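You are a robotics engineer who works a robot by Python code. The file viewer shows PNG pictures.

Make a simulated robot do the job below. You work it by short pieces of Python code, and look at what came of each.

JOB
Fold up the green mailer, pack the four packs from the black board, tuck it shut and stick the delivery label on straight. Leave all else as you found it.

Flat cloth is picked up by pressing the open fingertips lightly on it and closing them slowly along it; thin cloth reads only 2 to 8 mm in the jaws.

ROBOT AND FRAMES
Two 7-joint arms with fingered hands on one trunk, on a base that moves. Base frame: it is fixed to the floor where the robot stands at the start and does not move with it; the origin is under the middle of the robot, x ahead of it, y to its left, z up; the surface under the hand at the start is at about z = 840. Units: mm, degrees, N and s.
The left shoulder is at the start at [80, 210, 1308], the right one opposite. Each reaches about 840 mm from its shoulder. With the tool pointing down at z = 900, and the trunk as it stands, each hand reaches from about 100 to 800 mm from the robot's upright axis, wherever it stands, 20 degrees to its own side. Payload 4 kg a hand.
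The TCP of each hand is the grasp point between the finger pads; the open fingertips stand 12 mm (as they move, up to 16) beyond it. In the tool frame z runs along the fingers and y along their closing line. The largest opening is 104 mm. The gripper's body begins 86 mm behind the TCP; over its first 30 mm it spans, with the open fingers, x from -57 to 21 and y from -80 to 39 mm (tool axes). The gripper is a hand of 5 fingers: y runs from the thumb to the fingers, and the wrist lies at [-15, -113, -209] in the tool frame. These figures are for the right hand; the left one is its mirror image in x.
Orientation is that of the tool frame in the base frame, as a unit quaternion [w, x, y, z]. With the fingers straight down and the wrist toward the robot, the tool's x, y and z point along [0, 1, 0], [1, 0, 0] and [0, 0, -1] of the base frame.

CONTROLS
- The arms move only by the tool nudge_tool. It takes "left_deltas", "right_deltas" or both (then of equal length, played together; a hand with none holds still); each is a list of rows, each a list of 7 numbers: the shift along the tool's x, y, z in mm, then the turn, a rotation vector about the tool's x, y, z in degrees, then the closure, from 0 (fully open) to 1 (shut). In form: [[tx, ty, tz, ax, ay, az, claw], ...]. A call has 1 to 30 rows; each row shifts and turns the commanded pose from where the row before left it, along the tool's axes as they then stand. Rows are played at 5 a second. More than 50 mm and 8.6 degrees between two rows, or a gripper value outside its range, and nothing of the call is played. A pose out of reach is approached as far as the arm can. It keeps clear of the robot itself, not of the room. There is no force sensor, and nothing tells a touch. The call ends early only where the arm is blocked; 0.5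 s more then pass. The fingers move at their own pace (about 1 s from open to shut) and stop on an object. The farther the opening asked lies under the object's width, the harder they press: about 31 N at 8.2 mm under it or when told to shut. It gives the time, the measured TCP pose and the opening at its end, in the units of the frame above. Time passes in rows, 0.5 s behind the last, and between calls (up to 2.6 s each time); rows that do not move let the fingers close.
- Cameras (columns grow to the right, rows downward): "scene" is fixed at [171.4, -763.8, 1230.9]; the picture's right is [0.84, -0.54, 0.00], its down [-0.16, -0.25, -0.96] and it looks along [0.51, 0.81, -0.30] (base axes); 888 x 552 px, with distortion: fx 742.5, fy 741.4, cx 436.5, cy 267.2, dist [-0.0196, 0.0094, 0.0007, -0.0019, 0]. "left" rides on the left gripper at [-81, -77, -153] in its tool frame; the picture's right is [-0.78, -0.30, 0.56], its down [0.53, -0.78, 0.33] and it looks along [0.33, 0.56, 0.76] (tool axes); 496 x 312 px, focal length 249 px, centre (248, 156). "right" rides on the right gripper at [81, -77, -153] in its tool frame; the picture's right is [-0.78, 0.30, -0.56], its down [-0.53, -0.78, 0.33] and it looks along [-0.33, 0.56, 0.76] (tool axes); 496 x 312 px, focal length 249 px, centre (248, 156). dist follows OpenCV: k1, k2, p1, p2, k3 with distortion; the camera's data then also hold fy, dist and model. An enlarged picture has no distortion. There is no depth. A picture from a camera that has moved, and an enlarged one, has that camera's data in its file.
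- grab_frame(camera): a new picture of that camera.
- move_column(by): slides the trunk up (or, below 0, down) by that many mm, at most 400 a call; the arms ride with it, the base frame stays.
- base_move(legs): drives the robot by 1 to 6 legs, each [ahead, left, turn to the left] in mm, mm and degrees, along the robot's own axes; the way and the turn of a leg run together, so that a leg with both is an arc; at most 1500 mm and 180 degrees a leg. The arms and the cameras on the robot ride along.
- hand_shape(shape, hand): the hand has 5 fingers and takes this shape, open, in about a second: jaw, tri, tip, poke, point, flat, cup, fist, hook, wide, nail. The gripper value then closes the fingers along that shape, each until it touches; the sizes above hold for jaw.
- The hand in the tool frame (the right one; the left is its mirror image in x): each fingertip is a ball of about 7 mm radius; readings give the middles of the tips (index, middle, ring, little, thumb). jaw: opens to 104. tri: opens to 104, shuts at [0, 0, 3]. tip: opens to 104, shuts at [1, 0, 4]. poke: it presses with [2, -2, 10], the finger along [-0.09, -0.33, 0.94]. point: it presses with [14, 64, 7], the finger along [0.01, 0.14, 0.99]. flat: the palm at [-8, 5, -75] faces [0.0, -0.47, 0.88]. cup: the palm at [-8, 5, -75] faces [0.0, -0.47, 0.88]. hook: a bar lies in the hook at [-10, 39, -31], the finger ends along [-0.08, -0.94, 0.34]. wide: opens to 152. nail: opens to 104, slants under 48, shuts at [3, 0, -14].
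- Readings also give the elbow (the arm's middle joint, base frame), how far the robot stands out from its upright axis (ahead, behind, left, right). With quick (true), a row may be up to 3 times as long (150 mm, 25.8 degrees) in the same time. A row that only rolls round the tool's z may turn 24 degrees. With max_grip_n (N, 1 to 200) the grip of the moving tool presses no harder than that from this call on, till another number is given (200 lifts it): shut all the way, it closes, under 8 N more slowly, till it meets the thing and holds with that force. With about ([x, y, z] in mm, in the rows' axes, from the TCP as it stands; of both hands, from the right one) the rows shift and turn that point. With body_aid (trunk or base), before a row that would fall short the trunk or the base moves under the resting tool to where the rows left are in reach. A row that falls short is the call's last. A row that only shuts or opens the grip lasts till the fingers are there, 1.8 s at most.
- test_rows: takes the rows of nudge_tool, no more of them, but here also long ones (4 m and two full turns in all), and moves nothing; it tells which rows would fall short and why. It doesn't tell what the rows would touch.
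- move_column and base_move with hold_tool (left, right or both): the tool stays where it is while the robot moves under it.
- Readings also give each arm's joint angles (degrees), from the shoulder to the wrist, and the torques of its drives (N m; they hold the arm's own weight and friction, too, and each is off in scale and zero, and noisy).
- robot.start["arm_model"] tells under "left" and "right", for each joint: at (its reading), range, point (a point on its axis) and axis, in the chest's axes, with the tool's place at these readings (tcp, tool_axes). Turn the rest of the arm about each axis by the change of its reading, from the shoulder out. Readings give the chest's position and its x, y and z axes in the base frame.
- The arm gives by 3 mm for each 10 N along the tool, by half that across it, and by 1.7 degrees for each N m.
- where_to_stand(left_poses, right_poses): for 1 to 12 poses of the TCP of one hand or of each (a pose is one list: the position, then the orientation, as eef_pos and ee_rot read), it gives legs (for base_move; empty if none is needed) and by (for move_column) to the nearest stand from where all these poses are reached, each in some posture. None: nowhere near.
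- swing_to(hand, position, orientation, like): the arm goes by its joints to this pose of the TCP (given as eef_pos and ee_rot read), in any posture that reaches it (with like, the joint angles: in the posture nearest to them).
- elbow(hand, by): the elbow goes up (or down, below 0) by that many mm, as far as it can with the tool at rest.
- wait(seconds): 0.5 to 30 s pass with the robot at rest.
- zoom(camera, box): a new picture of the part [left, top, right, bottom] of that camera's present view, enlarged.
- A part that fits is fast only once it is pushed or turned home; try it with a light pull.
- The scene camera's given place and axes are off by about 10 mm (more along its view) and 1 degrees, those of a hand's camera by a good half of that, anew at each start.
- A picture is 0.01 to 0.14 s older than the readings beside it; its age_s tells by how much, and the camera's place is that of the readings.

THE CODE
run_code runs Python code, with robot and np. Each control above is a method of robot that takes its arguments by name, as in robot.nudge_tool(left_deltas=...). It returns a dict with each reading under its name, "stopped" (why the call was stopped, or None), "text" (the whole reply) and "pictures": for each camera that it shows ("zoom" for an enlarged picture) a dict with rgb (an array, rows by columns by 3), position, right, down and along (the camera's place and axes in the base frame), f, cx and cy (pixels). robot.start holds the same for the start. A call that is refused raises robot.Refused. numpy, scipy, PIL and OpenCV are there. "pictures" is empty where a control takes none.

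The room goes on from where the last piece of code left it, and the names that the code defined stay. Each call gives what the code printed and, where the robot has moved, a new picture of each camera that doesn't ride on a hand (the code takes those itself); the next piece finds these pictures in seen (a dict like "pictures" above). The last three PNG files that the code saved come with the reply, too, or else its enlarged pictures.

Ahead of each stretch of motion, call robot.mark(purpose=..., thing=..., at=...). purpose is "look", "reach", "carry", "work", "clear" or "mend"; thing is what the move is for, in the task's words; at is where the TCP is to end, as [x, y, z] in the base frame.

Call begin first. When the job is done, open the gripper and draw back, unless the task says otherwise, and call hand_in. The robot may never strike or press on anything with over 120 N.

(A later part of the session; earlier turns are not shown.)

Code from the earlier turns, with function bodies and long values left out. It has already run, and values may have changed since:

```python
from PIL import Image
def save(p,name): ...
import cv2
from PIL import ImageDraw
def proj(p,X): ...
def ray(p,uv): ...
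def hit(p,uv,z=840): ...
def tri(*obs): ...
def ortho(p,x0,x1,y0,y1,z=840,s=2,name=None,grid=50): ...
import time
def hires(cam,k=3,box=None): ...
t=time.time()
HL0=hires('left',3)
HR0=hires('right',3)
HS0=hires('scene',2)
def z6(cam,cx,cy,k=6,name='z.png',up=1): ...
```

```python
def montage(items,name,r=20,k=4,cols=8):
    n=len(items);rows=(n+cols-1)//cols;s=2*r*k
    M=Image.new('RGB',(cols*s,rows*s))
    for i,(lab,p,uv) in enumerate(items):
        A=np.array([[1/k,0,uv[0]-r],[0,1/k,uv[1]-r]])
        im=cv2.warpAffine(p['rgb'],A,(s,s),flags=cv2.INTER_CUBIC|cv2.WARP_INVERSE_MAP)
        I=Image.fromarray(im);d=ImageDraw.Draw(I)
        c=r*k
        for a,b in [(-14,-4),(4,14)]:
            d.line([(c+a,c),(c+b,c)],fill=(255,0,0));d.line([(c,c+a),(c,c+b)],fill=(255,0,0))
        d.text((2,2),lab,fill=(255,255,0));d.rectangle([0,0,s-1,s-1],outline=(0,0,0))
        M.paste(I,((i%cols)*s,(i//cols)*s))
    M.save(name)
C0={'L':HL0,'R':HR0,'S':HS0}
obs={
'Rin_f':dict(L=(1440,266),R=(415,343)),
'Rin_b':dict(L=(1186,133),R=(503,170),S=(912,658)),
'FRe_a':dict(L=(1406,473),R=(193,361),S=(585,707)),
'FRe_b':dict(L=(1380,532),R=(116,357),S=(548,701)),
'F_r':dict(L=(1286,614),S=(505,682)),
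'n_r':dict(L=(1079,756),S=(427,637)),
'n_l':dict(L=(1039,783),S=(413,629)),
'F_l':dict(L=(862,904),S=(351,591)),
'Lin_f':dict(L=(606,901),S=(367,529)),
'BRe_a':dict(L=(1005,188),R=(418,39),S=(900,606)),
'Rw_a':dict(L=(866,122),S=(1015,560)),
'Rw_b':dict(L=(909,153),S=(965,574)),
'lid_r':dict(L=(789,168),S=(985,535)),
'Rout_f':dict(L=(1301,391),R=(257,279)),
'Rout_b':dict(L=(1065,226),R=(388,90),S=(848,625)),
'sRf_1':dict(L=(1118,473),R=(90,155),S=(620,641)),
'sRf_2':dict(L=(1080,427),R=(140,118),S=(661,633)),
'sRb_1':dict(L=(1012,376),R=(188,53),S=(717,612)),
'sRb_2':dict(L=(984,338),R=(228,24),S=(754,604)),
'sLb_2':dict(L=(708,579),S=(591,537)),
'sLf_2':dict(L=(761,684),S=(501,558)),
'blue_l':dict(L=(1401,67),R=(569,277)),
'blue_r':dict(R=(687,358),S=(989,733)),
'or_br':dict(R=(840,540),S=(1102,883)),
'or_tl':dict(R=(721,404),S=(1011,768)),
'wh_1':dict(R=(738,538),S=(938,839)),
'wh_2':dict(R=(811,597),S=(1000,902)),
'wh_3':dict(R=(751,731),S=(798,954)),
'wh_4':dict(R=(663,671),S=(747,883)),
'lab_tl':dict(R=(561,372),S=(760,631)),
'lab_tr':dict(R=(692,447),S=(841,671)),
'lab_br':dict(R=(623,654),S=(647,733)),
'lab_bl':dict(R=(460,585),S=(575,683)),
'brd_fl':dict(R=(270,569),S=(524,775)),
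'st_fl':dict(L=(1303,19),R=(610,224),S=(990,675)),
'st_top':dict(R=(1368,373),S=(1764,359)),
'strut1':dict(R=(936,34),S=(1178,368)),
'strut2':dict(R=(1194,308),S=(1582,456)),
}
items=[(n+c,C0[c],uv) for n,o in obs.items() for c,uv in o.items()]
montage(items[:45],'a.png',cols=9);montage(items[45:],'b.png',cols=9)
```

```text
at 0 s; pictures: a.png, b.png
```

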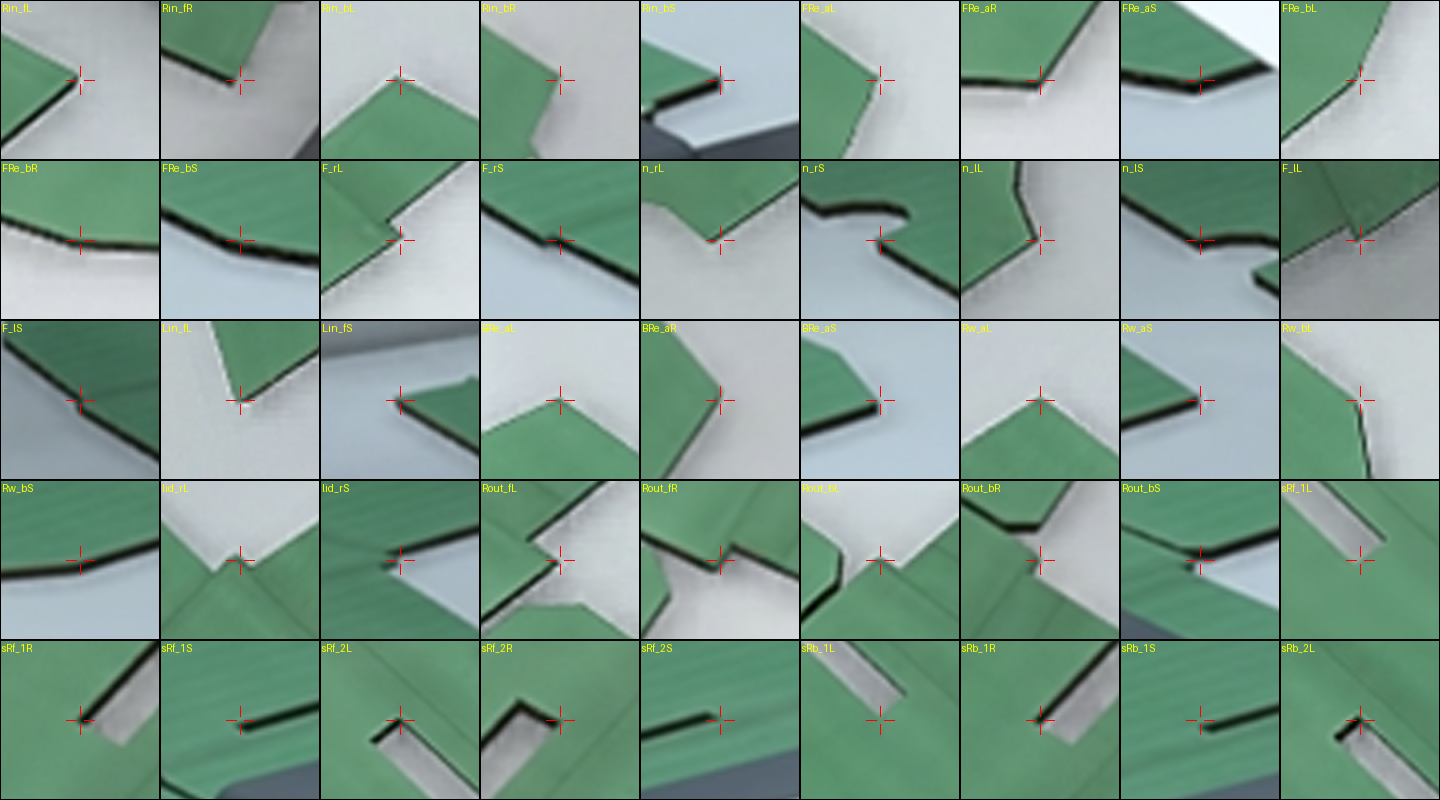

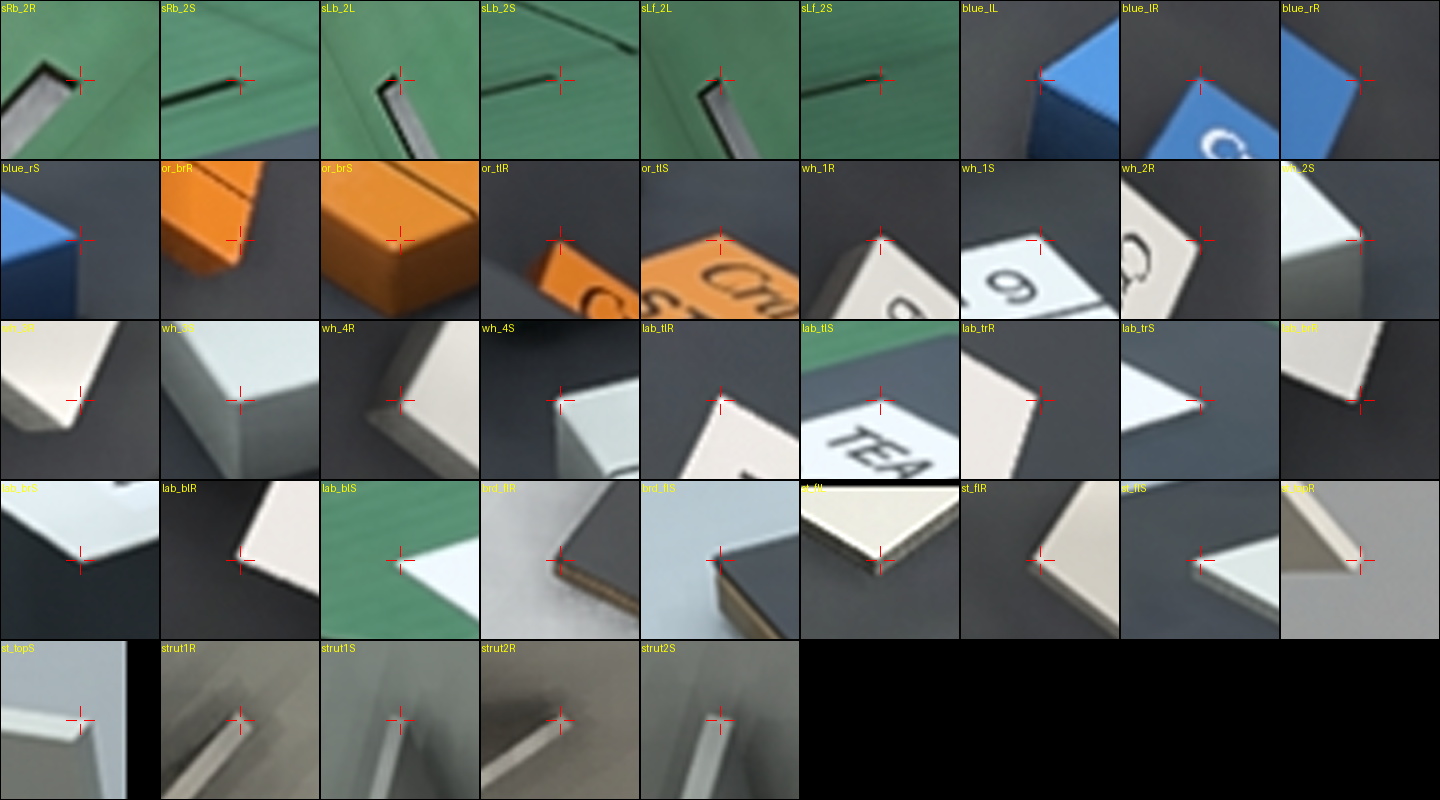

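```python
from scipy.spatial.transform import Rotation as Rot
from scipy.optimize import least_squares
def q2R(q): return Rot.from_quat([q[1],q[2],q[3],q[0]]).as_matrix()
def R2q(R):
    q=Rot.from_matrix(R).as_quat(); return [q[3],q[0],q[1],q[2]]
def pose(r,h): return np.array(r[h+'_eef_pos'],float),q2R(r[h+'_ee_rot'])
def tips(r,h):
    p,R=pose(r,h); return p+np.array(r[h+'_fingertips'])@R.T
r0=robot.start
items=[]
for h,c in [('left','L'),('right','R'),('left','S'),('right','S')]:
    T=tips(r0,h)
    for i in [0,1,2,4]:
        uv=proj(C0[c],T[i]);items.append((f'{h}{c}{i} {uv.round(0)}',C0[c],uv))
montage(items,'a.png',r=60,k=2,cols=4)
```

```text
at 0 s; pictures: a.png
```

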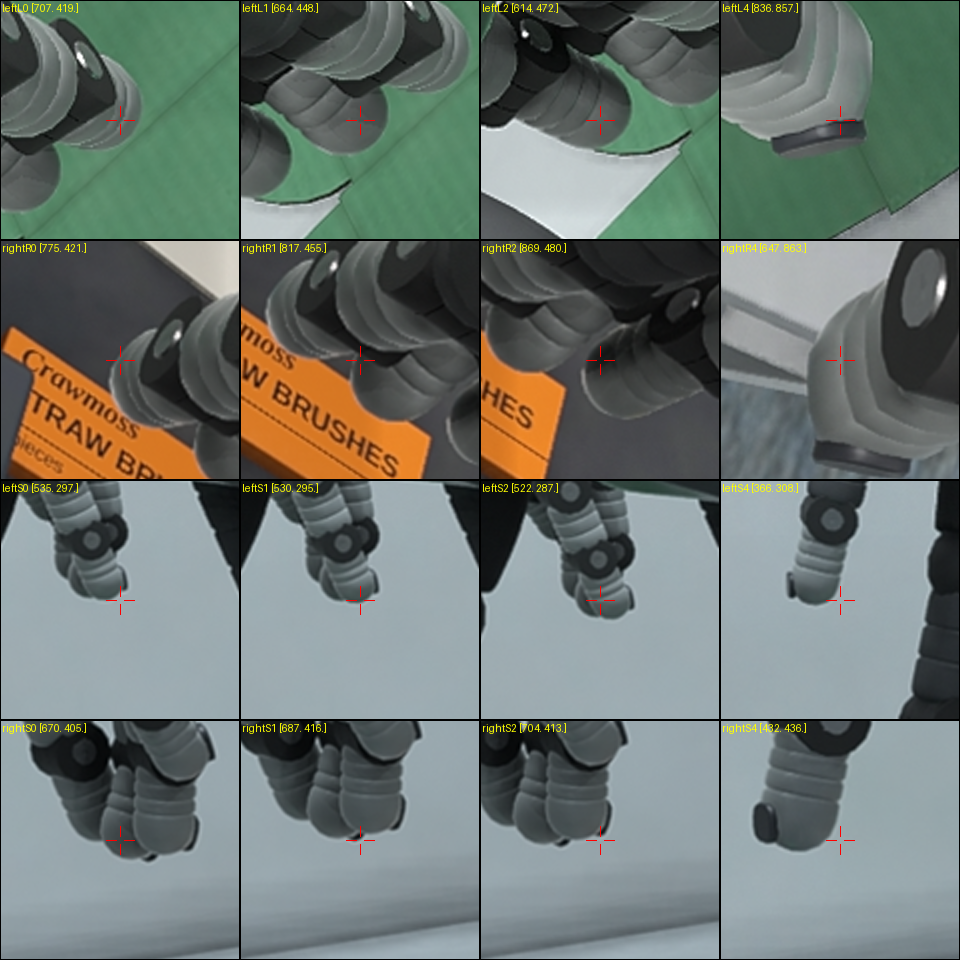

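```python
obs['Rin_f']['R']=(413.5,342.5);obs['Rin_f']['L']=(1439,265.5);obs['Rin_b']['L']=(1185.5,132);obs['Rin_b']['R']=(503,169.5);obs['Rin_b']['S']=(911.5,657.3)
obs['FRe_a']['L']=(1405.3,472.7);obs['FRe_a']['S']=(584,707.5)
obs['F_r']['S']=(502,682);obs['n_r']['L']=(1077,756);obs['n_l']['L']=(1038,783);obs['F_l']['S']=(350.5,592)
obs['BRe_a']['S']=(899.5,606.5);obs['lid_r']['L']=(788,167);obs['lid_r']['S']=(985,536)
obs['Rout_f']['R']=(256.5,280);obs['Rout_b']['S']=(848,626)
obs['sRf_1']['S']=(619,641.5);obs['sRb_1']['L']=(1012.5,374.5);obs['sRb_1']['S']=(717,613);obs['sRf_2']['S']=(660.5,632.5)
obs['or_br']['R']=(839,546);obs['or_br']['S']=(1102,885);obs['wh_3']['R']=(748,737.5);obs['lab_br']['R']=(622,654.5);obs['lab_tr']['S']=(843,671.5);obs['lab_bl']['R']=(459,585);obs['wh_1']['S']=(938,838);obs['wh_4']['S']=(746,883);obs['st_fl']['S']=(988.5,675.5)
obs['st_top']={'R':(1368,374),'S':(1767,360)}
CAL={'L':np.zeros(6),'R':np.zeros(6),'S':np.zeros(6)}
def cal(p,c,x=None):
    x=CAL[c] if x is None else x
    Rn=np.stack([p['right'],p['down'],p['along']],1)
    u,_,vt=np.linalg.svd(Rn);Rn=u@vt
    Rt=Rn@Rot.from_rotvec(np.radians(x[3:])).as_matrix()
    q=dict(p);q['position']=p['position']+Rn@x[:3];q['right'],q['down'],q['along']=Rt.T
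    return q
# observation lists: (name, camkey, picture, uv, sigma) ; fixed: (X, camkey, picture, uv, sigma)
OB=[(n,c,C0[c],np.array(uv,float),1.0 if not n.startswith('st') else 2) for n,o in obs.items() for c,uv in o.items()]
TL,TR=tips(r0,'left'),tips(r0,'right')
FX=[(TL[0],'L',HL0,(698.5,413),5),(TL[1],'L',HL0,(657.5,445),5),(TL[2],'L',HL0,(610,467),5),(TL[4],'L',HL0,(827,839.5),7),
(TR[0],'R',HR0,(789,433.5),5),(TR[1],'R',HR0,(833,465.5),5),(TR[2],'R',HR0,(879.5,489.5),5),(TR[4],'R',HR0,(658,882),7),
(TL[4],'S',HS0,(353.5,300.5),2),(TR[4],'S',HS0,(413,425),3),(TR[2],'S',HS0,(692.5,397.5),3),(TR[1],'S',HS0,(677,402),3)]
FLAT=['sRf_1','sRf_2','sRb_1','sRb_2','sLb_2','sLf_2']
def BA(verbose=True):
    names=sorted(set(o[0] for o in OB));idx={n:i for i,n in enumerate(names)}
    X0=np.array([tri(*[(cal(o[2],o[1]),o[3]) for o in OB if o[0]==n])[0] for n in names])
    def res(x):
        cs={'L':x[:6],'R':x[6:12],'S':x[12:18]};X=x[19:].reshape(-1,3);out=[];cache={}
        def g(p,c):
            if id(p) not in cache: cache[id(p)]=cal(p,c,cs[c])
            return cache[id(p)]
        for n,c,p,uv,s in OB: out+=list((proj(g(p,c),X[idx[n]])-uv)/s)
        for Xf,c,p,uv,s in FX: out+=list((proj(g(p,c),Xf)-np.array(uv))/s)
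        for c,sp,sr in [('L',4,.45),('R',4,.45),('S',8,.7)]: out+=list(cs[c][:3]/sp)+list(cs[c][3:]/sr)
        for n in FLAT: out.append((X[idx[n]][2]-x[18])/0.3)
        out.append((x[18]-843)/4)
        return np.array(out)
    s=least_squares(res,np.r_[CAL['L'],CAL['R'],CAL['S'],843,X0.ravel()],loss='soft_l1')
    x=s.x;CAL['L'],CAL['R'],CAL['S']=x[:6],x[6:12],x[12:18]
    X=x[19:].reshape(-1,3);r=res(x)
    print('cal',{k:v.round(2) for k,v in CAL.items()},'zbase',x[18].round(1),'rms',np.sqrt(np.mean(r**2)).round(2))
    if verbose:
        for n in names: print(n,X[idx[n]].round(1),[np.round(np.linalg.norm(r[2*i:2*i+2]),1) for i,o in enumerate(OB) if o[0]==n])
        print(r[2*len(OB):2*len(OB)+2*len(FX)].round(1))
    return dict(zip(names,X))
PT=BA()
```

```text
cal {'L': array([ 0.58,  3.3 , -5.97,  0.47,  0.41,  0.09]), 'R': array([-3.34, -2.23, -0.51,  0.12, -0.25, -0.23]), 'S': array([ 5.83,  4.66, 21.5 , -0.09, -0.32,  0.71])} zbase 843.7 rms 0.48
BRe_a [752.2 114.7 842.1] [np.float64(0.6), np.float64(1.6), np.float64(0.7)]
FRe_a [488.1  72.5 842.8] [np.float64(0.5), np.float64(0.2), np.float64(0.3)]
FRe_b [471.8  94.7 842.8] [np.float64(0.5), np.float64(0.1), np.float64(1.2)]
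F_l [420.5 380.6 843. ] [np.float64(0.1), np.float64(0.2)]
F_r [458.7 142.7 842.2] [np.float64(0.3), np.float64(0.4)]
Lin_f [474.9 546.  842.6] [np.float64(0.1), np.float64(0.2)]
Rin_b [704.6  27.  842.6] [np.float64(0.6), np.float64(0.2), np.float64(0.5)]
Rin_f [560.5   4.2 842.5] [np.float64(0.1), np.float64(0.1)]
Rout_b [700.7 104.  841.3] [np.float64(0.2), np.float64(0.4), np.float64(0.7)]
Rout_f [541.1  78.4 843.3] [np.float64(0.1), np.float64(0.1)]
Rw_a [891.9 156.5 841.3] [np.float64(0.0), np.float64(0.0)]
Rw_b [834.3 146.3 842.7] [np.float64(0.7), np.float64(0.9)]
blue_l [648.1 -43.1 861.1] [np.float64(0.3), np.float64(0.4)]
blue_r [ 651.  -132.3  861.8] [np.float64(0.6), np.float64(0.5)]
brd_fl [420.   -8.6 848.3] [np.float64(0.3), np.float64(0.5)]
lab_bl [430.1 -73.9 924.3] [np.float64(0.5), np.float64(0.7)]
lab_br [ 436.9 -149.8  924.1] [np.float64(0.7), np.float64(0.9)]
lab_tl [543.1 -63.7 925.1] [np.float64(0.1), np.float64(0.1)]
lab_tr [ 550.6 -139.9  925.1] [np.float64(0.3), np.float64(0.3)]
lid_r [911.1 223.2 841.1] [np.float64(0.0), np.float64(0.0)]
n_l [438.  272.5 842.9] [np.float64(0.2), np.float64(0.3)]
n_r [441.6 250.4 843.1] [np.float64(0.2), np.float64(0.3)]
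or_br [ 599.4 -289.1  858. ] [np.float64(0.5), np.float64(0.3)]
or_tl [ 639.4 -168.1  857.8] [np.float64(0.8), np.float64(0.6)]
sLb_2 [628.  407.5 843.7] [np.float64(0.4), np.float64(0.6)]
sLf_2 [545.8 394.9 843.7] [np.float64(0.7), np.float64(1.2)]
sRb_1 [632.8 176.3 843.7] [np.float64(0.4), np.float64(0.2), np.float64(0.1)]
sRb_2 [664.7 177.4 843.7] [np.float64(0.2), np.float64(0.8), np.float64(0.8)]
sRf_1 [550.1 163.2 843.8] [np.float64(0.7), np.float64(0.5), np.float64(0.2)]
sRf_2 [582.6 164.3 843.7] [np.float64(0.3), np.float64(0.1), np.float64(0.8)]
st_fl [715.3 -45.3 851.3] [np.float64(0.4), np.float64(0.6), np.float64(0.2)]
st_top [ 759.6 -465.9 1113.2] [np.float64(0.5), np.float64(0.3)]
strut1 [ 786.6 -128.6 1054.9] [np.float64(0.1), np.float64(0.2)]
strut2 [ 788.  -380.7 1054.5] [np.float64(0.4), np.float64(0.3)]
wh_1 [ 559.  -213.6  860.2] [np.float64(0.6), np.float64(0.4)]
wh_2 [ 550.1 -276.7  859.7] [np.float64(2.2), np.float64(1.0)]
wh_3 [ 451.9 -262.9  860.1] [np.float64(0.3), np.float64(0.2)]
wh_4 [ 461.  -198.6  860.1] [np.float64(0.9), np.float64(0.8)]
[ 0.5  0.5  0.2 -0.2 -0.1  0.2 -0.3 -0.7  0.1 -0.6 -0.5 -0.1  0.7 -0.
  1.1 -1.2 -0.7  0.  -0.7  0.2 -0.1  0.3 -0.6 -0. ]
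at 0 s; pictures: none, as the robot has not moved
```

```python
def orthoF(p,O,ex,ey,x0,x1,y0,y1,s=2,name=None,grid=20):
    xs=np.arange(x1,x0,-1/s); ys=np.arange(y1,y0,-1/s)
    Y,X=np.meshgrid(ys,xs)
    W=O+X[...,None]*ex+Y[...,None]*ey
    uv=proj(p,W).astype(np.float32)
    im=cv2.remap(p['rgb'],uv[...,0],uv[...,1],cv2.INTER_CUBIC)
    I=Image.fromarray(im);d=ImageDraw.Draw(I,'RGBA')
    if grid:
        for x in range(int(np.ceil(x0/grid))*grid,int(x1),grid):
            d.line([(0,(x1-x)*s),(I.width,(x1-x)*s)],fill=(255,0,0,45));d.text((2,(x1-x)*s),str(x),fill=(255,0,0,255))
        for y in range(int(np.ceil(y0/grid))*grid,int(y1),grid):
            d.line([((y1-y)*s,0),((y1-y)*s,I.height)],fill=(255,0,0,45));d.text(((y1-y)*s+2,2),str(y),fill=(255,0,0,255))
    if name: I.save(name)
    return I
cL,cR,cS=cal(HL0,'L'),cal(HR0,'R'),cal(HS0,'S')
d=PT['F_l']-PT['F_r'];th=np.arctan2(-d[0],d[1]);print(np.degrees(th),np.linalg.norm(d))
ex=np.array([np.cos(th),np.sin(th),0]);ey=np.array([-np.sin(th),np.cos(th),0])
Fm=(PT['F_l']+PT['F_r'])/2
sm=(PT['sRf_1']+PT['sRb_2'])/2
O=Fm+ex*((sm-Fm)@ex);O[2]=843;print(O)
for n in PT:
    print(n,np.round([(PT[n]-O)@ex,(PT[n]-O)@ey],1),end='; ')
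orthoF(cL,O,ex,ey,-170,170,-300,40,s=4,name='a.png')
orthoF(cL,O,ex,ey,130,400,-220,140,s=4,name='b.png')
```

```text
9.123498155395538 240.91324504834807
[588.87374103 285.61531907 843.        ]
BRe_a [ 134.2 -194.6]; FRe_a [-133.3 -194.4]; FRe_b [-145.8 -169.9]; F_l [-151.2  120.5]; F_r [-151.2 -120.5]; Lin_f [-71.3 275.1]; Rin_b [  73.2 -273.7]; Rin_f [ -72.7 -273.4]; Rout_b [  81.6 -197.1]; Rout_f [ -80.1 -197. ]; Rw_a [ 278.7 -175.6]; Rw_b [ 220.2 -176.4]; blue_l [   6.4 -334. ]; blue_r [  -4.9 -422.5]; brd_fl [-213.4 -263.8]; lab_bl [-213.7 -329.8]; lab_br [-219.1 -405.8]; lab_tl [-100.6 -337.7]; lab_tr [-105.2 -414. ]; lid_r [ 308.2 -112.7]; n_l [-151.1   10.9]; n_r [-151.   -11.5]; or_br [ -80.8 -569.1]; or_tl [ -22.1 -456. ]; sLb_2 [ 58.  114.2]; sLf_2 [-25.2 114.7]; sRb_1 [  26.  -114.9]; sRb_2 [  57.7 -118.8]; sRf_1 [ -57.7 -114.7]; sRf_2 [ -25.5 -118.8]; st_fl [  72.3 -346.8]; st_top [  49.4 -769.1]; strut1 [ 129.6 -440.3]; strut2 [  90.9 -689.5]; wh_1 [-108.6 -488.1]; wh_2 [-127.5 -549.1]; wh_3 [-222.2 -519.9]; wh_4 [-203.  -457.8];
at 0 s; pictures: a.png, b.png
```

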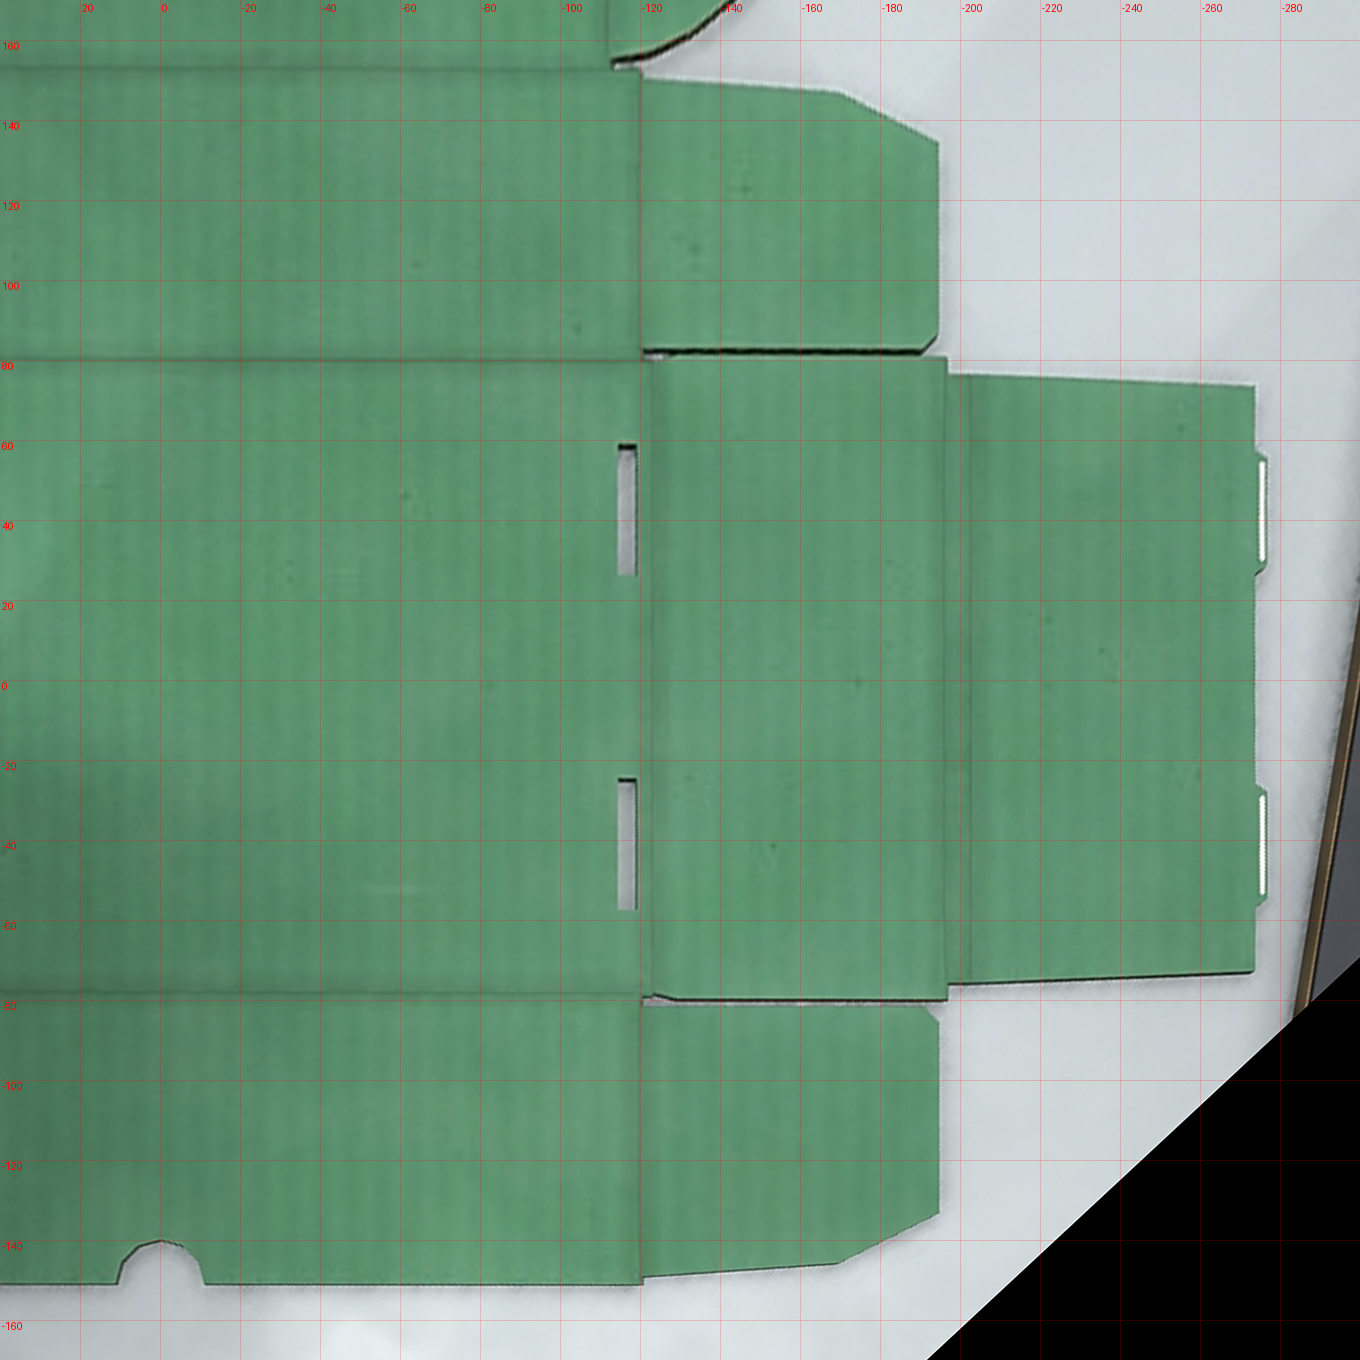

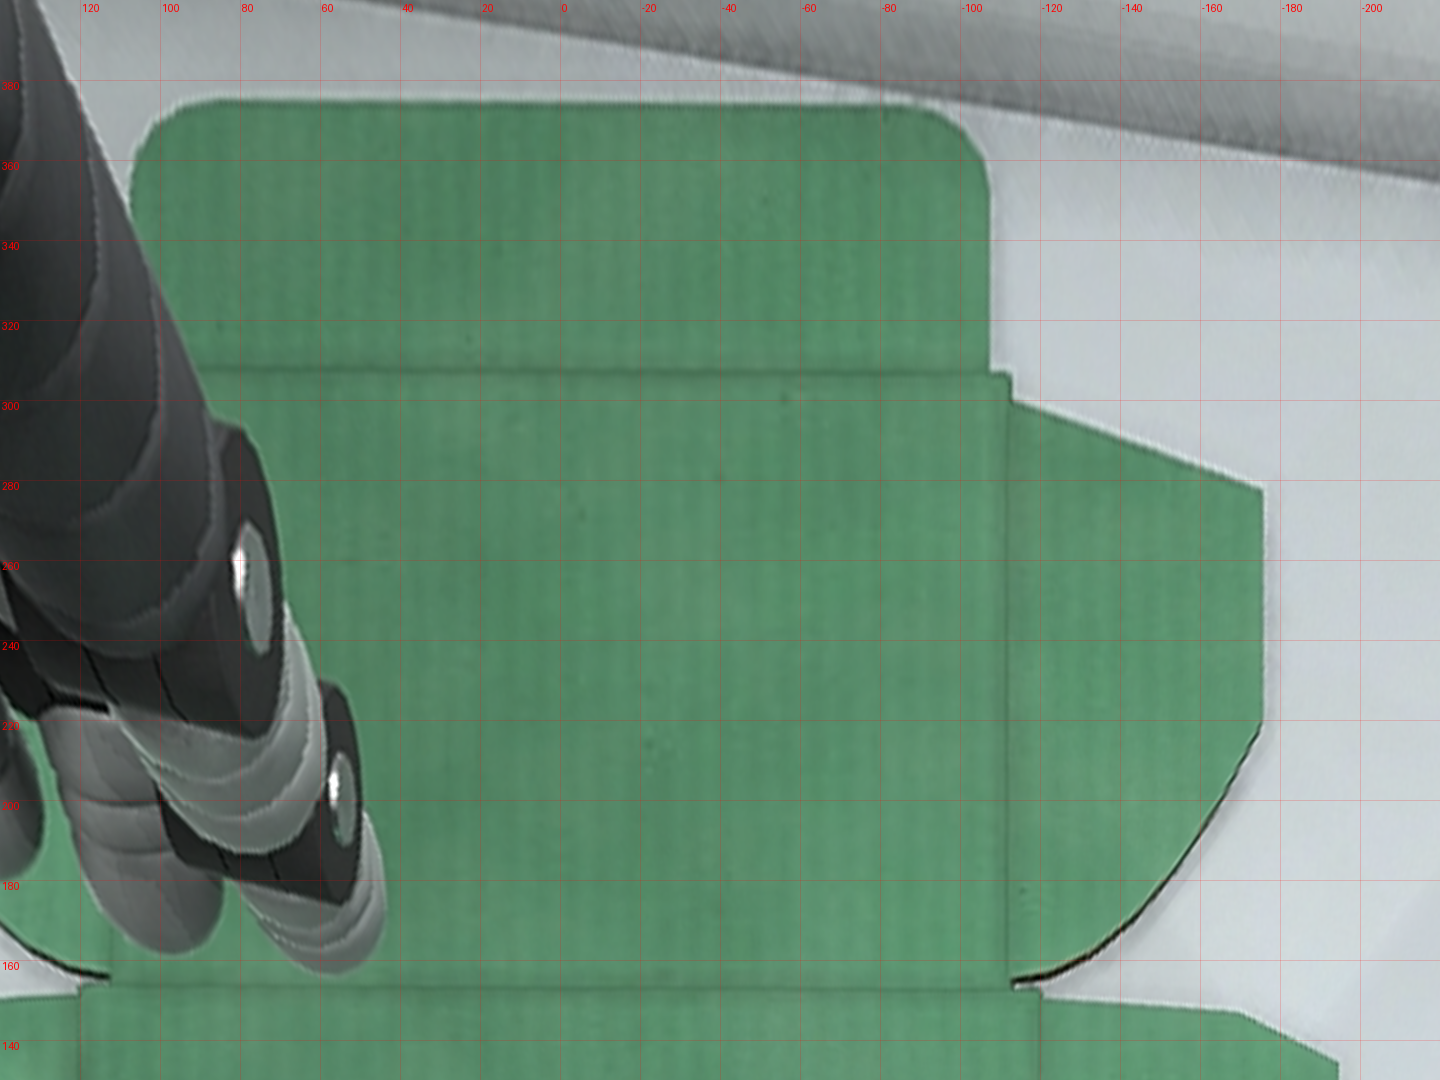

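```python
print('table FL',hit(cS,(245,536),840).round(1),'BL',hit(cS,(832,443),840).round(1))
for uv in [(1488,778),(1200,880),(1060,930)]: print('front edge L',hit(cL,uv,840).round(1))
for uv in [(0,563),(300,705),(620,850)]: print('front edge R',hit(cR,uv,840).round(1))
for uv in [(400,722),(660,1040)]: print('front edge S',hit(cS,uv,840).round(1))
for uv in [(553,930),(530,745)]: print('left edge L',hit(cL,uv,840).round(1))
for uv in [(905,3),(700,175),(550,305)]: print('back edge L',hit(cL,uv,840).round(1))
for uv in [(1154,941),(1328,994),(1035,1085)]: print('yellow',hit(cS,uv,860.5).round(1))
# fingers' joints from the scene picture (planes of known y)
def hity(p,uv,y):
    d=ray(p,uv);return p['position']+d*(y-p['position'][1])/d[1]
pR,RR=pose(r0,'right')
for n,uv,xt in [('thumb IP',(428,376),-9),('thumb MCP',(437,293),-5),('thumb base',(450,200),-5),('little MCP',(622,222),-52),('little PIP',(665,299),-52),('little DIP',(686,337),-52),('index PIP',(628,310),0),('index DIP',(648,361),0),('wristA',(460,80),-30),('wristB',(345,145),-30),('palm low',(450,195),-45),('back',(545,125),-25)]:
    X=hity(cS,uv,pR[1]+xt);print(n,((X-pR)@RR).round(0))
a=z6('scene',265,130,2.5,'a.png',1.5)
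import inspect
print([m for m in dir(robot) if not m.startswith('_')])
```

```text
table FL [382.4 595.5 840. ] BL [978.1 590.2 840. ]
front edge L [380.8 124.  840. ]
front edge L [381.9 231.5 840. ]
front edge L [382.5 294.5 840. ]
front edge R [379.1  70.1 840. ]
front edge R [376.6 -51.4 840. ]
front edge R [ 375.7 -221.5  840. ]
front edge S [386.6 121.7 840. ]
front edge S [ 388.2 -258.8  840. ]
left edge L [473.7 596.1 840. ]
left edge L [593.5 593.1 840. ]
back edge L [975.7  80.3 840. ]
back edge L [983.6 292.  840. ]
back edge L [985.5 484.3 840. ]
yellow [ 584.9 -340.   860.5]
yellow [ 617.1 -407.6  860.5]
yellow [ 482.6 -387.   860.5]
thumb IP [ -9. -53. -20.]
thumb MCP [ -5. -44. -54.]
thumb base [ -5. -35. -91.]
little MCP [-52.  21. -82.]
little PIP [-52.  38. -49.]
little DIP [-52.  47. -32.]
index PIP [ -0.  43. -38.]
index DIP [ -0.  51. -13.]
wristA [ -30.  -34. -138.]
wristB [ -30.  -81. -116.]
palm low [-45. -47. -96.]
back [ -25.    1. -120.]
['Refused', 'start']
at 0 s; pictures: a.png
```

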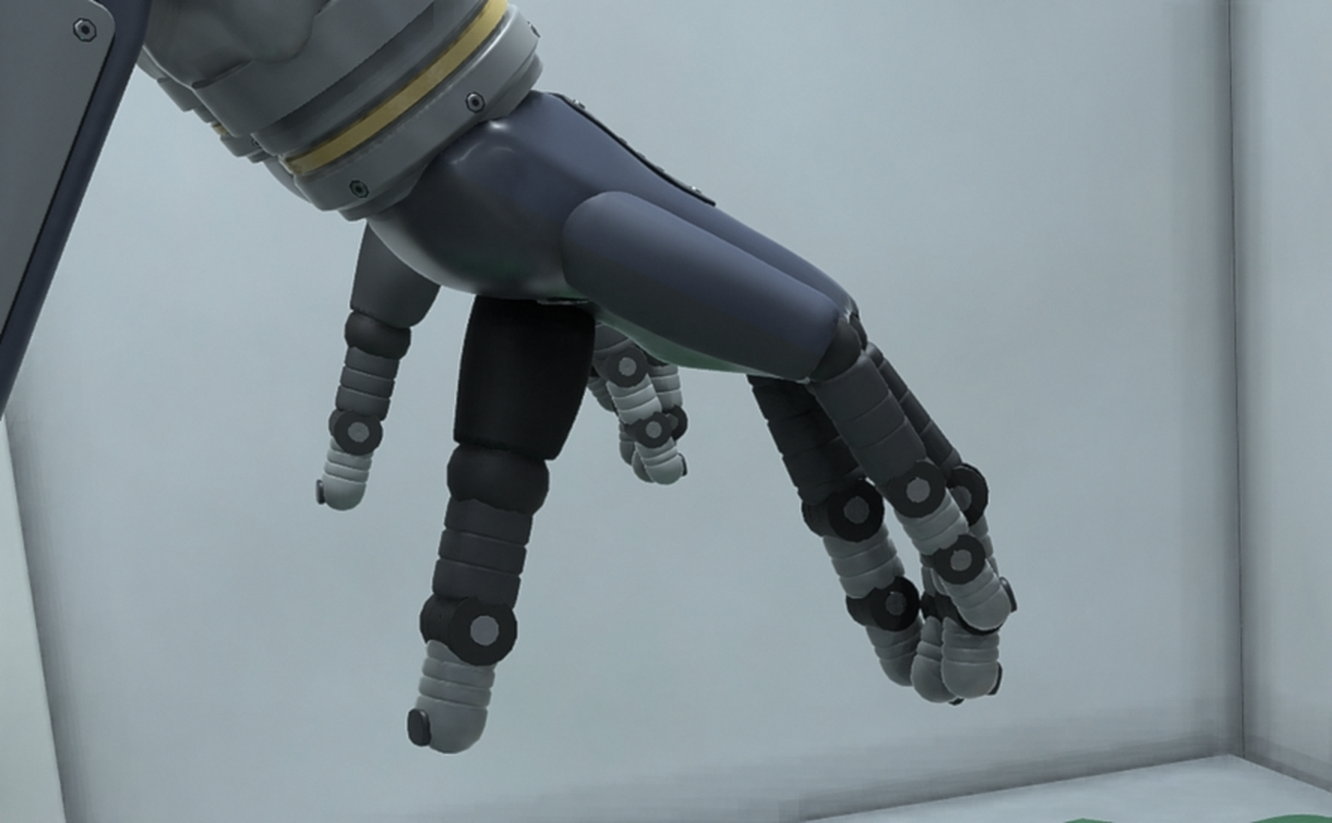

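```python
AM=robot.start['arm_model']
def rv(v): return Rot.from_rotvec(np.radians(np.asarray(v,float))).as_matrix()
def Rz(a): return rv([0,0,a])
def Ry(a): return rv([0,a,0])
def Rx(a): return rv([a,0,0])
RD=np.array([[0,1,0],[1,0,0],[0,0,-1.]]).T
def ori(yaw=0,pitch=0,roll=0):
    "yaw: heading of the hand (left +); pitch: fingers swing ahead (+); roll: about the heading, + swings the fingers to the left"
    return Rz(yaw)@Rx(roll)@Ry(-pitch)@RD
def _rod(a,t):
    K=np.array([[0,-a[2],a[1]],[a[2],0,-a[0]],[-a[1],a[0],0]]);return np.eye(3)+np.sin(t)*K+(1-np.cos(t))*K@K
for h in AM:
    m=AM[h];m['P']=np.array(m['point']);A=np.array(m['axis']);m['A']=A/np.linalg.norm(A,axis=1)[:,None];m['T']=np.array(m['tool_axes']).T;m['rg']=np.array(m['range'])
def fk(h,q,ch):
    m=AM[h];R=ch[1].copy();t=ch[0].copy();pts=[];ax=[]
    for i in range(7):
        pts.append(R@m['P'][i]+t);ax.append(R@m['A'][i])
        Ri=_rod(m['A'][i],np.radians(q[i]-m['at'][i]))
        t=t+R@(m['P'][i]-Ri@m['P'][i]);R=R@Ri
    return R@np.array(m['tcp'])+t,R@m['T'],np.array(pts),np.array(ax)
def chest(r): return np.array(r['chest position'],float),np.array(r['chest axes'],float).T
def ik(h,p,R,ch,q0,qn=None,w=0.0,it=60):
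    q=np.array(q0,float);rg=AM[h]['rg']
    for k in range(it):
        pp,RR_,pts,ax=fk(h,q,ch)
        e=np.r_[(p-pp)/300,Rot.from_matrix(R@RR_.T).as_rotvec()]
        J=np.r_[np.cross(ax,pp-pts).T/300,ax.T]
        W=np.ones(7)
        for _ in range(2):
            Jw=J*W;Jp=Jw.T@np.linalg.inv(Jw@Jw.T+1e-4*np.eye(6));dq=W*(Jp@e)
            if qn is not None and k<it-8: dq+=W*((np.eye(7)-Jp@Jw)@(w*np.radians(np.array(qn)-q)))
            bad=((q>=rg[:,1]-2)&(dq>0))|((q<=rg[:,0]+2)&(dq<0))
            if not bad.any():break
            W[bad]=0
        s=min(1,0.3/max(np.abs(dq).max(),1e-9));q=np.clip(q+np.degrees(dq*s),rg[:,0]+2,rg[:,1]-2)
        if np.abs(dq).max()<1e-5:break
    pp,RR_,pts,ax=fk(h,q,ch)
    return q,np.linalg.norm(p-pp),np.degrees(Rot.from_matrix(R@RR_.T).magnitude()),pts
def ikpath(h,poses,ch,q0,show=True,w=0.0):
    q=np.array(q0,float);p,R,_,_=fk(h,q,ch);out=[]
    for n,p1,R1 in poses:
        v=Rot.from_matrix(R.T@R1).as_rotvec()
        for s in np.linspace(0,1,9)[1:]:
            q,ep,er,pts=ik(h,p+(np.array(p1)-p)*s,R@Rot.from_rotvec(v*s).as_matrix(),ch,q,AM[h]['at'] if w else None,w,it=25)
        p,R=np.array(p1,float),R1
        if show: print(f'{n:14s}',q.round(0),'err',round(ep,1),round(er,1),'elbow',pts[3].round(0),'wrist',pts[5].round(0))
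        out.append((q.copy(),pts))
    return out
print(fk('left',r0['left_joint angles'],chest(r0))[0], fk('left',r0['left_joint angles'],chest(r0))[2].round(0))
def at(pt,R,tool): return np.array(pt,float)-R@np.array(tool,float)
FT={'right':np.array([-3,106,-19.]),'left':np.array([3,106,-19.])}
def B(u,v,z,c=(432,286)): return np.array([c[0]+u,c[1]+v,841.5+z])
for bx,by,bz in [(-130,110,0),(-130,110,80)]:
    ch=(np.array([bx+3,by,1308.+bz]),np.eye(3));print('---',bx,by,bz)
    ikpath('left',[('hold',B(-22,30,12),ori(-20)),('ear',B(40,190,30,(432,156)),ori(-20)),('lift',at(B(-60,190,-12,(432,156)),ori(0),FT['left']),ori(0)),('roll0',B(-10,195,135,(432,156)),ori(-80)),('roll1',B(-10,120,30,(432,156)),ori(-85))],ch,AM['left']['at'],w=.1)
    ikpath('right',[('lid0',at(B(230,-130,25),ori(70,12),FT['right']),ori(70,12)),('lid1',at(B(10,-110,130),ori(70,12),FT['right']),ori(70,12)),('ear',at(B(90,-180,30),ori(60),FT['right']),ori(60)),('front0',at(B(-135,-80,-12),ori(25),FT['right']),ori(25)),('front1',at(B(-55,-80,50),ori(25),FT['right']),ori(25)),('lift',at(B(-60,-190,-12),ori(10),FT['right']),ori(10)),('roll0',B(-10,-195,135),ori(80)),('roll1',B(-10,-120,30),ori(85))],ch,AM['right']['at'],w=.1)
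```

```text
[ 478.19146561  267.07790325 1083.2752316 ] [[  80.  210. 1378.]
 [  80.  210. 1308.]
 [ 124.  220. 1230.]
 [ 210.  241. 1038.]
 [ 249.  251. 1128.]
 [ 365.  282. 1293.]
 [ 407.  282. 1237.]]
--- -130 110 0
hold           [ 10.  16.  -3.  79.  19. -63. -31.] err 0.0 0.0 elbow [  14.  332. 1015.] wrist [ 309.  369. 1063.]
ear            [ 11.  29.  -0.  65.  20. -63. -35.] err 0.0 0.0 elbow [  78.  344. 1037.] wrist [ 371.  399. 1081.]
lift           [ 12. -15.  -1. 100.   9. -49. -15.] err 0.0 0.0 elbow [-142.  300. 1023.] wrist [ 153.  358. 1020.]
roll0          [  17.   47.    1.   58.   38. -107.  -87.] err 0.0 0.0 elbow [ 146.  379. 1088.] wrist [ 417.  465. 1186.]
roll1          [  8.  41.   0.  47.  37. -91. -94.] err 0.0 0.0 elbow [ 130.  346. 1069.] wrist [ 427.  390. 1081.]
lid0           [ -4.  62.  44.   4.  15. -50. -99.] err 75.4 8.8 elbow [ 207.  -68. 1155.] wrist [ 485.  -76. 1041.]
lid1           [ -8.  29.   6.  72.  42. -81. -67.] err 0.0 0.0 elbow [  76.  -80. 1036.] wrist [ 366.  -67. 1112.]
ear            [ -4.  39.   5.  48.  31. -69. -68.] err 0.0 0.0 elbow [ 122.  -88. 1062.] wrist [ 423.  -90. 1062.]
front0         [-28.  -6. -22.  93. -21. -55.  32.] err 0.0 0.0 elbow [ -88. -130. 1011.] wrist [ 103.  102. 1020.]
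front1         [-25.   7. -18.  93. -10. -65.  20.] err 0.0 0.0 elbow [ -29.  -98. 1008.] wrist [ 183.  102. 1082.]
lift           [-20.  -5. -14.  93. -19. -55.  30.] err 0.0 0.0 elbow [ -92. -121. 1011.] wrist [ 158.   46. 1020.]
roll0          [-10.  44.   1.  64.  34. -93. -65.] err 0.0 0.0 elbow [ 140.  -66. 1077.] wrist [ 417.  -23. 1186.]
roll1          [-19.  45.   4.  40.  33. -74. -75.] err 0.0 0.0 elbow [ 139.  -33. 1084.] wrist [ 427.   52. 1081.]
--- -130 110 80
hold           [ 10.  16.  -3.  64.  22. -48. -37.] err 0.0 0.0 elbow [  12.  331. 1094.] wrist [ 309.  369. 1063.]
ear            [ 11.  29.   0.  50.  24. -49. -42.] err 0.0 0.0 elbow [  77.  343. 1117.] wrist [ 371.  399. 1081.]
lift           [ 12. -13.  -1.  83.  11. -35. -18.] err 0.0 0.0 elbow [-132.  303. 1100.] wrist [ 153.  358. 1020.]
roll0          [ 17.  43.   1.  49.  36. -96. -95.] err 0.0 0.0 elbow [ 132.  374. 1155.] wrist [ 417.  465. 1186.]
roll1          [   7.   43.    5.   28.   34.  -78. -105.] err 0.0 0.0 elbow [ 140.  341. 1157.] wrist [ 427.  390. 1081.]
lid0           [  -5.   56.   53.    4.   10.  -44. -106.] err 107.5 11.3 elbow [ 191.  -63. 1212.] wrist [ 454.  -72. 1067.]
lid1           [ -9.  27.   8.  60.  44. -71. -78.] err 0.0 0.0 elbow [  66.  -79. 1112.] wrist [ 366.  -67. 1112.]
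ear            [ -4.  42.  11.  27.  32. -56. -80.] err 0.0 0.0 elbow [ 136.  -83. 1153.] wrist [ 423.  -90. 1062.]
front0         [-28.  -4. -23.  76. -25. -41.  40.] err 0.0 0.0 elbow [ -80. -126. 1090.] wrist [ 103.  102. 1020.]
front1         [-25.   6. -18.  80. -12. -50.  23.] err 0.0 0.0 elbow [ -38. -102. 1088.] wrist [ 183.  102. 1082.]
lift           [-20.  -4. -14.  76. -23. -40.  37.] err 0.0 0.0 elbow [ -84. -118. 1090.] wrist [ 158.   46. 1020.]
roll0          [-10.  39.   2.  55.  34. -82. -72.] err 0.0 0.0 elbow [ 123.  -68. 1144.] wrist [ 417.  -23. 1186.]
roll1          [-20.  50.  13.  17.  30. -59. -88.] err 0.0 0.0 elbow [ 153.  -22. 1181.] wrist [ 427.   52. 1081.]
at 0 s; pictures: none, as the robot has not moved
```

```python
CMD={h:list(pose(r0,h))+[0.0] for h in ['left','right']}
LAST=r0
def rows_from(p,R,seq):
    out=[]
    for p1,R1,c in seq:
        out.append([float(x) for x in np.r_[R.T@(np.array(p1)-p),np.degrees(Rot.from_matrix(R.T@R1).as_rotvec()),c]])
        p,R=np.array(p1,float),R1
    return out
def test(L=None,R=None):
    kw={}
    n=max(len(L or []),len(R or []))
    for h,s in (('left',L),('right',R)):
        if s: kw[h+'_deltas']=rows_from(CMD[h][0],CMD[h][1],list(s)+[s[-1]]*(n-len(s)))
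    r=robot.test_rows(**kw);print(r['text']);return r
def tipF(g,h='right',i=1):
    "tool-frame middle of a jaw fingertip (0 index,1 middle,2 ring,4 thumb) at gap g"
    s=1 if h=='right' else -1
    if i==4:
        y=-(g/2+7.7);return np.array([0,y,-91+np.sqrt(97.3**2-(y+34)**2)])
    y=g/2+7;x=[6.3,-11,-28][i];z0=[-80,-79.3,-83.5][i]
    return np.array([s*x,y,z0+np.sqrt(88**2-(y-29)**2)])
print([tipF(g,i=i).round(1) for g in (104,50,0) for i in (0,1,4)])
PU=np.array([[1,0,0],[0,0,-1],[0,1,0.]]).T   # palm up, fingers pointing left
def palmup(psi,yawin=0,down=0):
    return Ry(-psi)@Rz(-yawin)@Rx(-down)@PU
for off in [(-30,70,-40)]:
    off=np.array(off,float);c=(427,286)
    b=lambda u,v,z:B(u,v,z,c)
    Rs=[('lid0',b(204,-108,45),palmup(12,15,5)),('lid60',b(141,-108,108),palmup(55,15,5)),('lid90',b(79,-108,125),palmup(85,20,0)),('lid120',b(17,-108,108),palmup(105,20,0)),
    ('ear0',at(b(90,-180,42),ori(0,0,40),tipF(104)),ori(0,0,40)),('ear1',at(b(26,-98,42),ori(20,0,30),tipF(104)),ori(20,0,30)),
    ('pre',b(-190,-150,60),ori(30,30)),
    ('front0',at(b(-138,-70,-14),ori(35,35),tipF(104)),ori(35,35)),('front1',at(b(-55,-70,52),ori(35,20),tipF(104)),ori(35,20)),
    ('lift',at(b(-62,-255,-14),ori(25,35),tipF(104)),ori(25,35)),('roll0',at(b(-5,-132,130),ori(85,25),tipF(104)),ori(85,25)),('roll1',b(0,-120,30),ori(90))]
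    ch=(np.array([3,0,1308.])+off,np.eye(3))
    ikpath('right',Rs,ch,AM['right']['at'],w=.1)
    r=test(L=[(b(-24,30,14)-off,ori(-15),0.3)],R=[(p-off,R,0) for n,p,R in Rs])
print({k:v for k,v in r.items() if k not in('text','pictures')})
```

```text
[array([ 6.3, 59. ,  2.7]), array([-11. ,  59. ,   3.4]), array([  0. , -59.7,   2.8]), array([ 6.3, 32. ,  7.9]), array([-11. ,  32. ,   8.6]), array([  0. , -32.7,   6.3]), array([6.3, 7. , 5.2]), array([-11. ,   7. ,   5.9]), array([ 0. , -7.7,  2.7])]
lid0           [-24.  50.  36.  28.  26. -55.  83.] err 0.0 0.0 elbow [ 247.  -39. 1064.] wrist [ 539.  -10. 1001.]
lid60          [-37.  24.  28.  62.  66. -35.  43.] err 0.0 0.0 elbow [129. -71. 986.] wrist [423. -10. 971.]
lid90          [-60.  31.  79.  53.  88. -63. -22.] err 0.0 0.0 elbow [ 109.   -0. 1009.] wrist [385. -13. 891.]
lid120         [-59.  34.  97.  43.  80. -86. -49.] err 0.0 0.0 elbow [ 122.   17. 1022.] wrist [357. -13. 837.]
ear0           [-17.   8.  -3.  93.  21. -52.  29.] err 0.0 0.0 elbow [  72. -135.  968.] wrist [ 344.  -34. 1044.]
ear1           [-23.  11.  -9.  93.  19. -62.  20.] err 0.0 0.0 elbow [  88. -128.  970.] wrist [ 328.   26. 1066.]
pre            [-49. -26. -22. 114. -66. -44.  64.] err 0.0 0.0 elbow [ -42. -257. 1007.] wrist [  69.   22. 1026.]
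front0         [-60. -14. -16.  84. -88. -40.  98.] err 0.0 0.0 elbow [  11. -221.  981.] wrist [ 76.  62. 903.]
front1         [-32.  -4. -25. 102. -27. -47.  31.] err 0.0 0.0 elbow [  22. -168.  970.] wrist [ 182.   78. 1034.]
lift           [-16. -33.  -7.  94. -11.  10.   7.] err 0.0 0.0 elbow [-123. -192. 1028.] wrist [128. -84. 903.]
roll0          [-12.  19.   5.  89.  58. -89. -69.] err 0.0 0.0 elbow [ 128. -122.  978.] wrist [ 405.  -92. 1091.]
roll1          [-23.  33.  -5.  68.  35. -83. -61.] err 0.0 0.0 elbow [ 186.  -85. 1005.] wrist [ 442.   52. 1081.]
every row is in reach
left fingertips at the last pose, as now bent (base frame): [[487.0, 226.0, 893.0], [492.0, 242.0, 892.0], [498.0, 258.0, 896.0], [499.0, 273.0, 915.0], [376.0, 262.0, 894.0]]
right fingertips at the last pose, as now bent (base frame): [[450.0, 153.0, 910.0], [467.0, 154.0, 909.0], [484.0, 154.0, 913.0], [499.0, 152.0, 932.0], [456.0, 36.0, 911.0]]
{'stopped': None, 'every row is in reach': '', 'left fingertips at the last pose, as now bent (base frame)': [[487.0, 226.0, 893.0], [492.0, 242.0, 892.0], [498.0, 258.0, 896.0], [499.0, 273.0, 915.0], [376.0, 262.0, 894.0]], 'right fingertips at the last pose, as now bent (base frame)': [[450.0, 153.0, 910.0], [467.0, 154.0, 909.0], [484.0, 154.0, 913.0], [499.0, 152.0, 932.0], [456.0, 36.0, 911.0]]}
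at 0 s; pictures: scene
```

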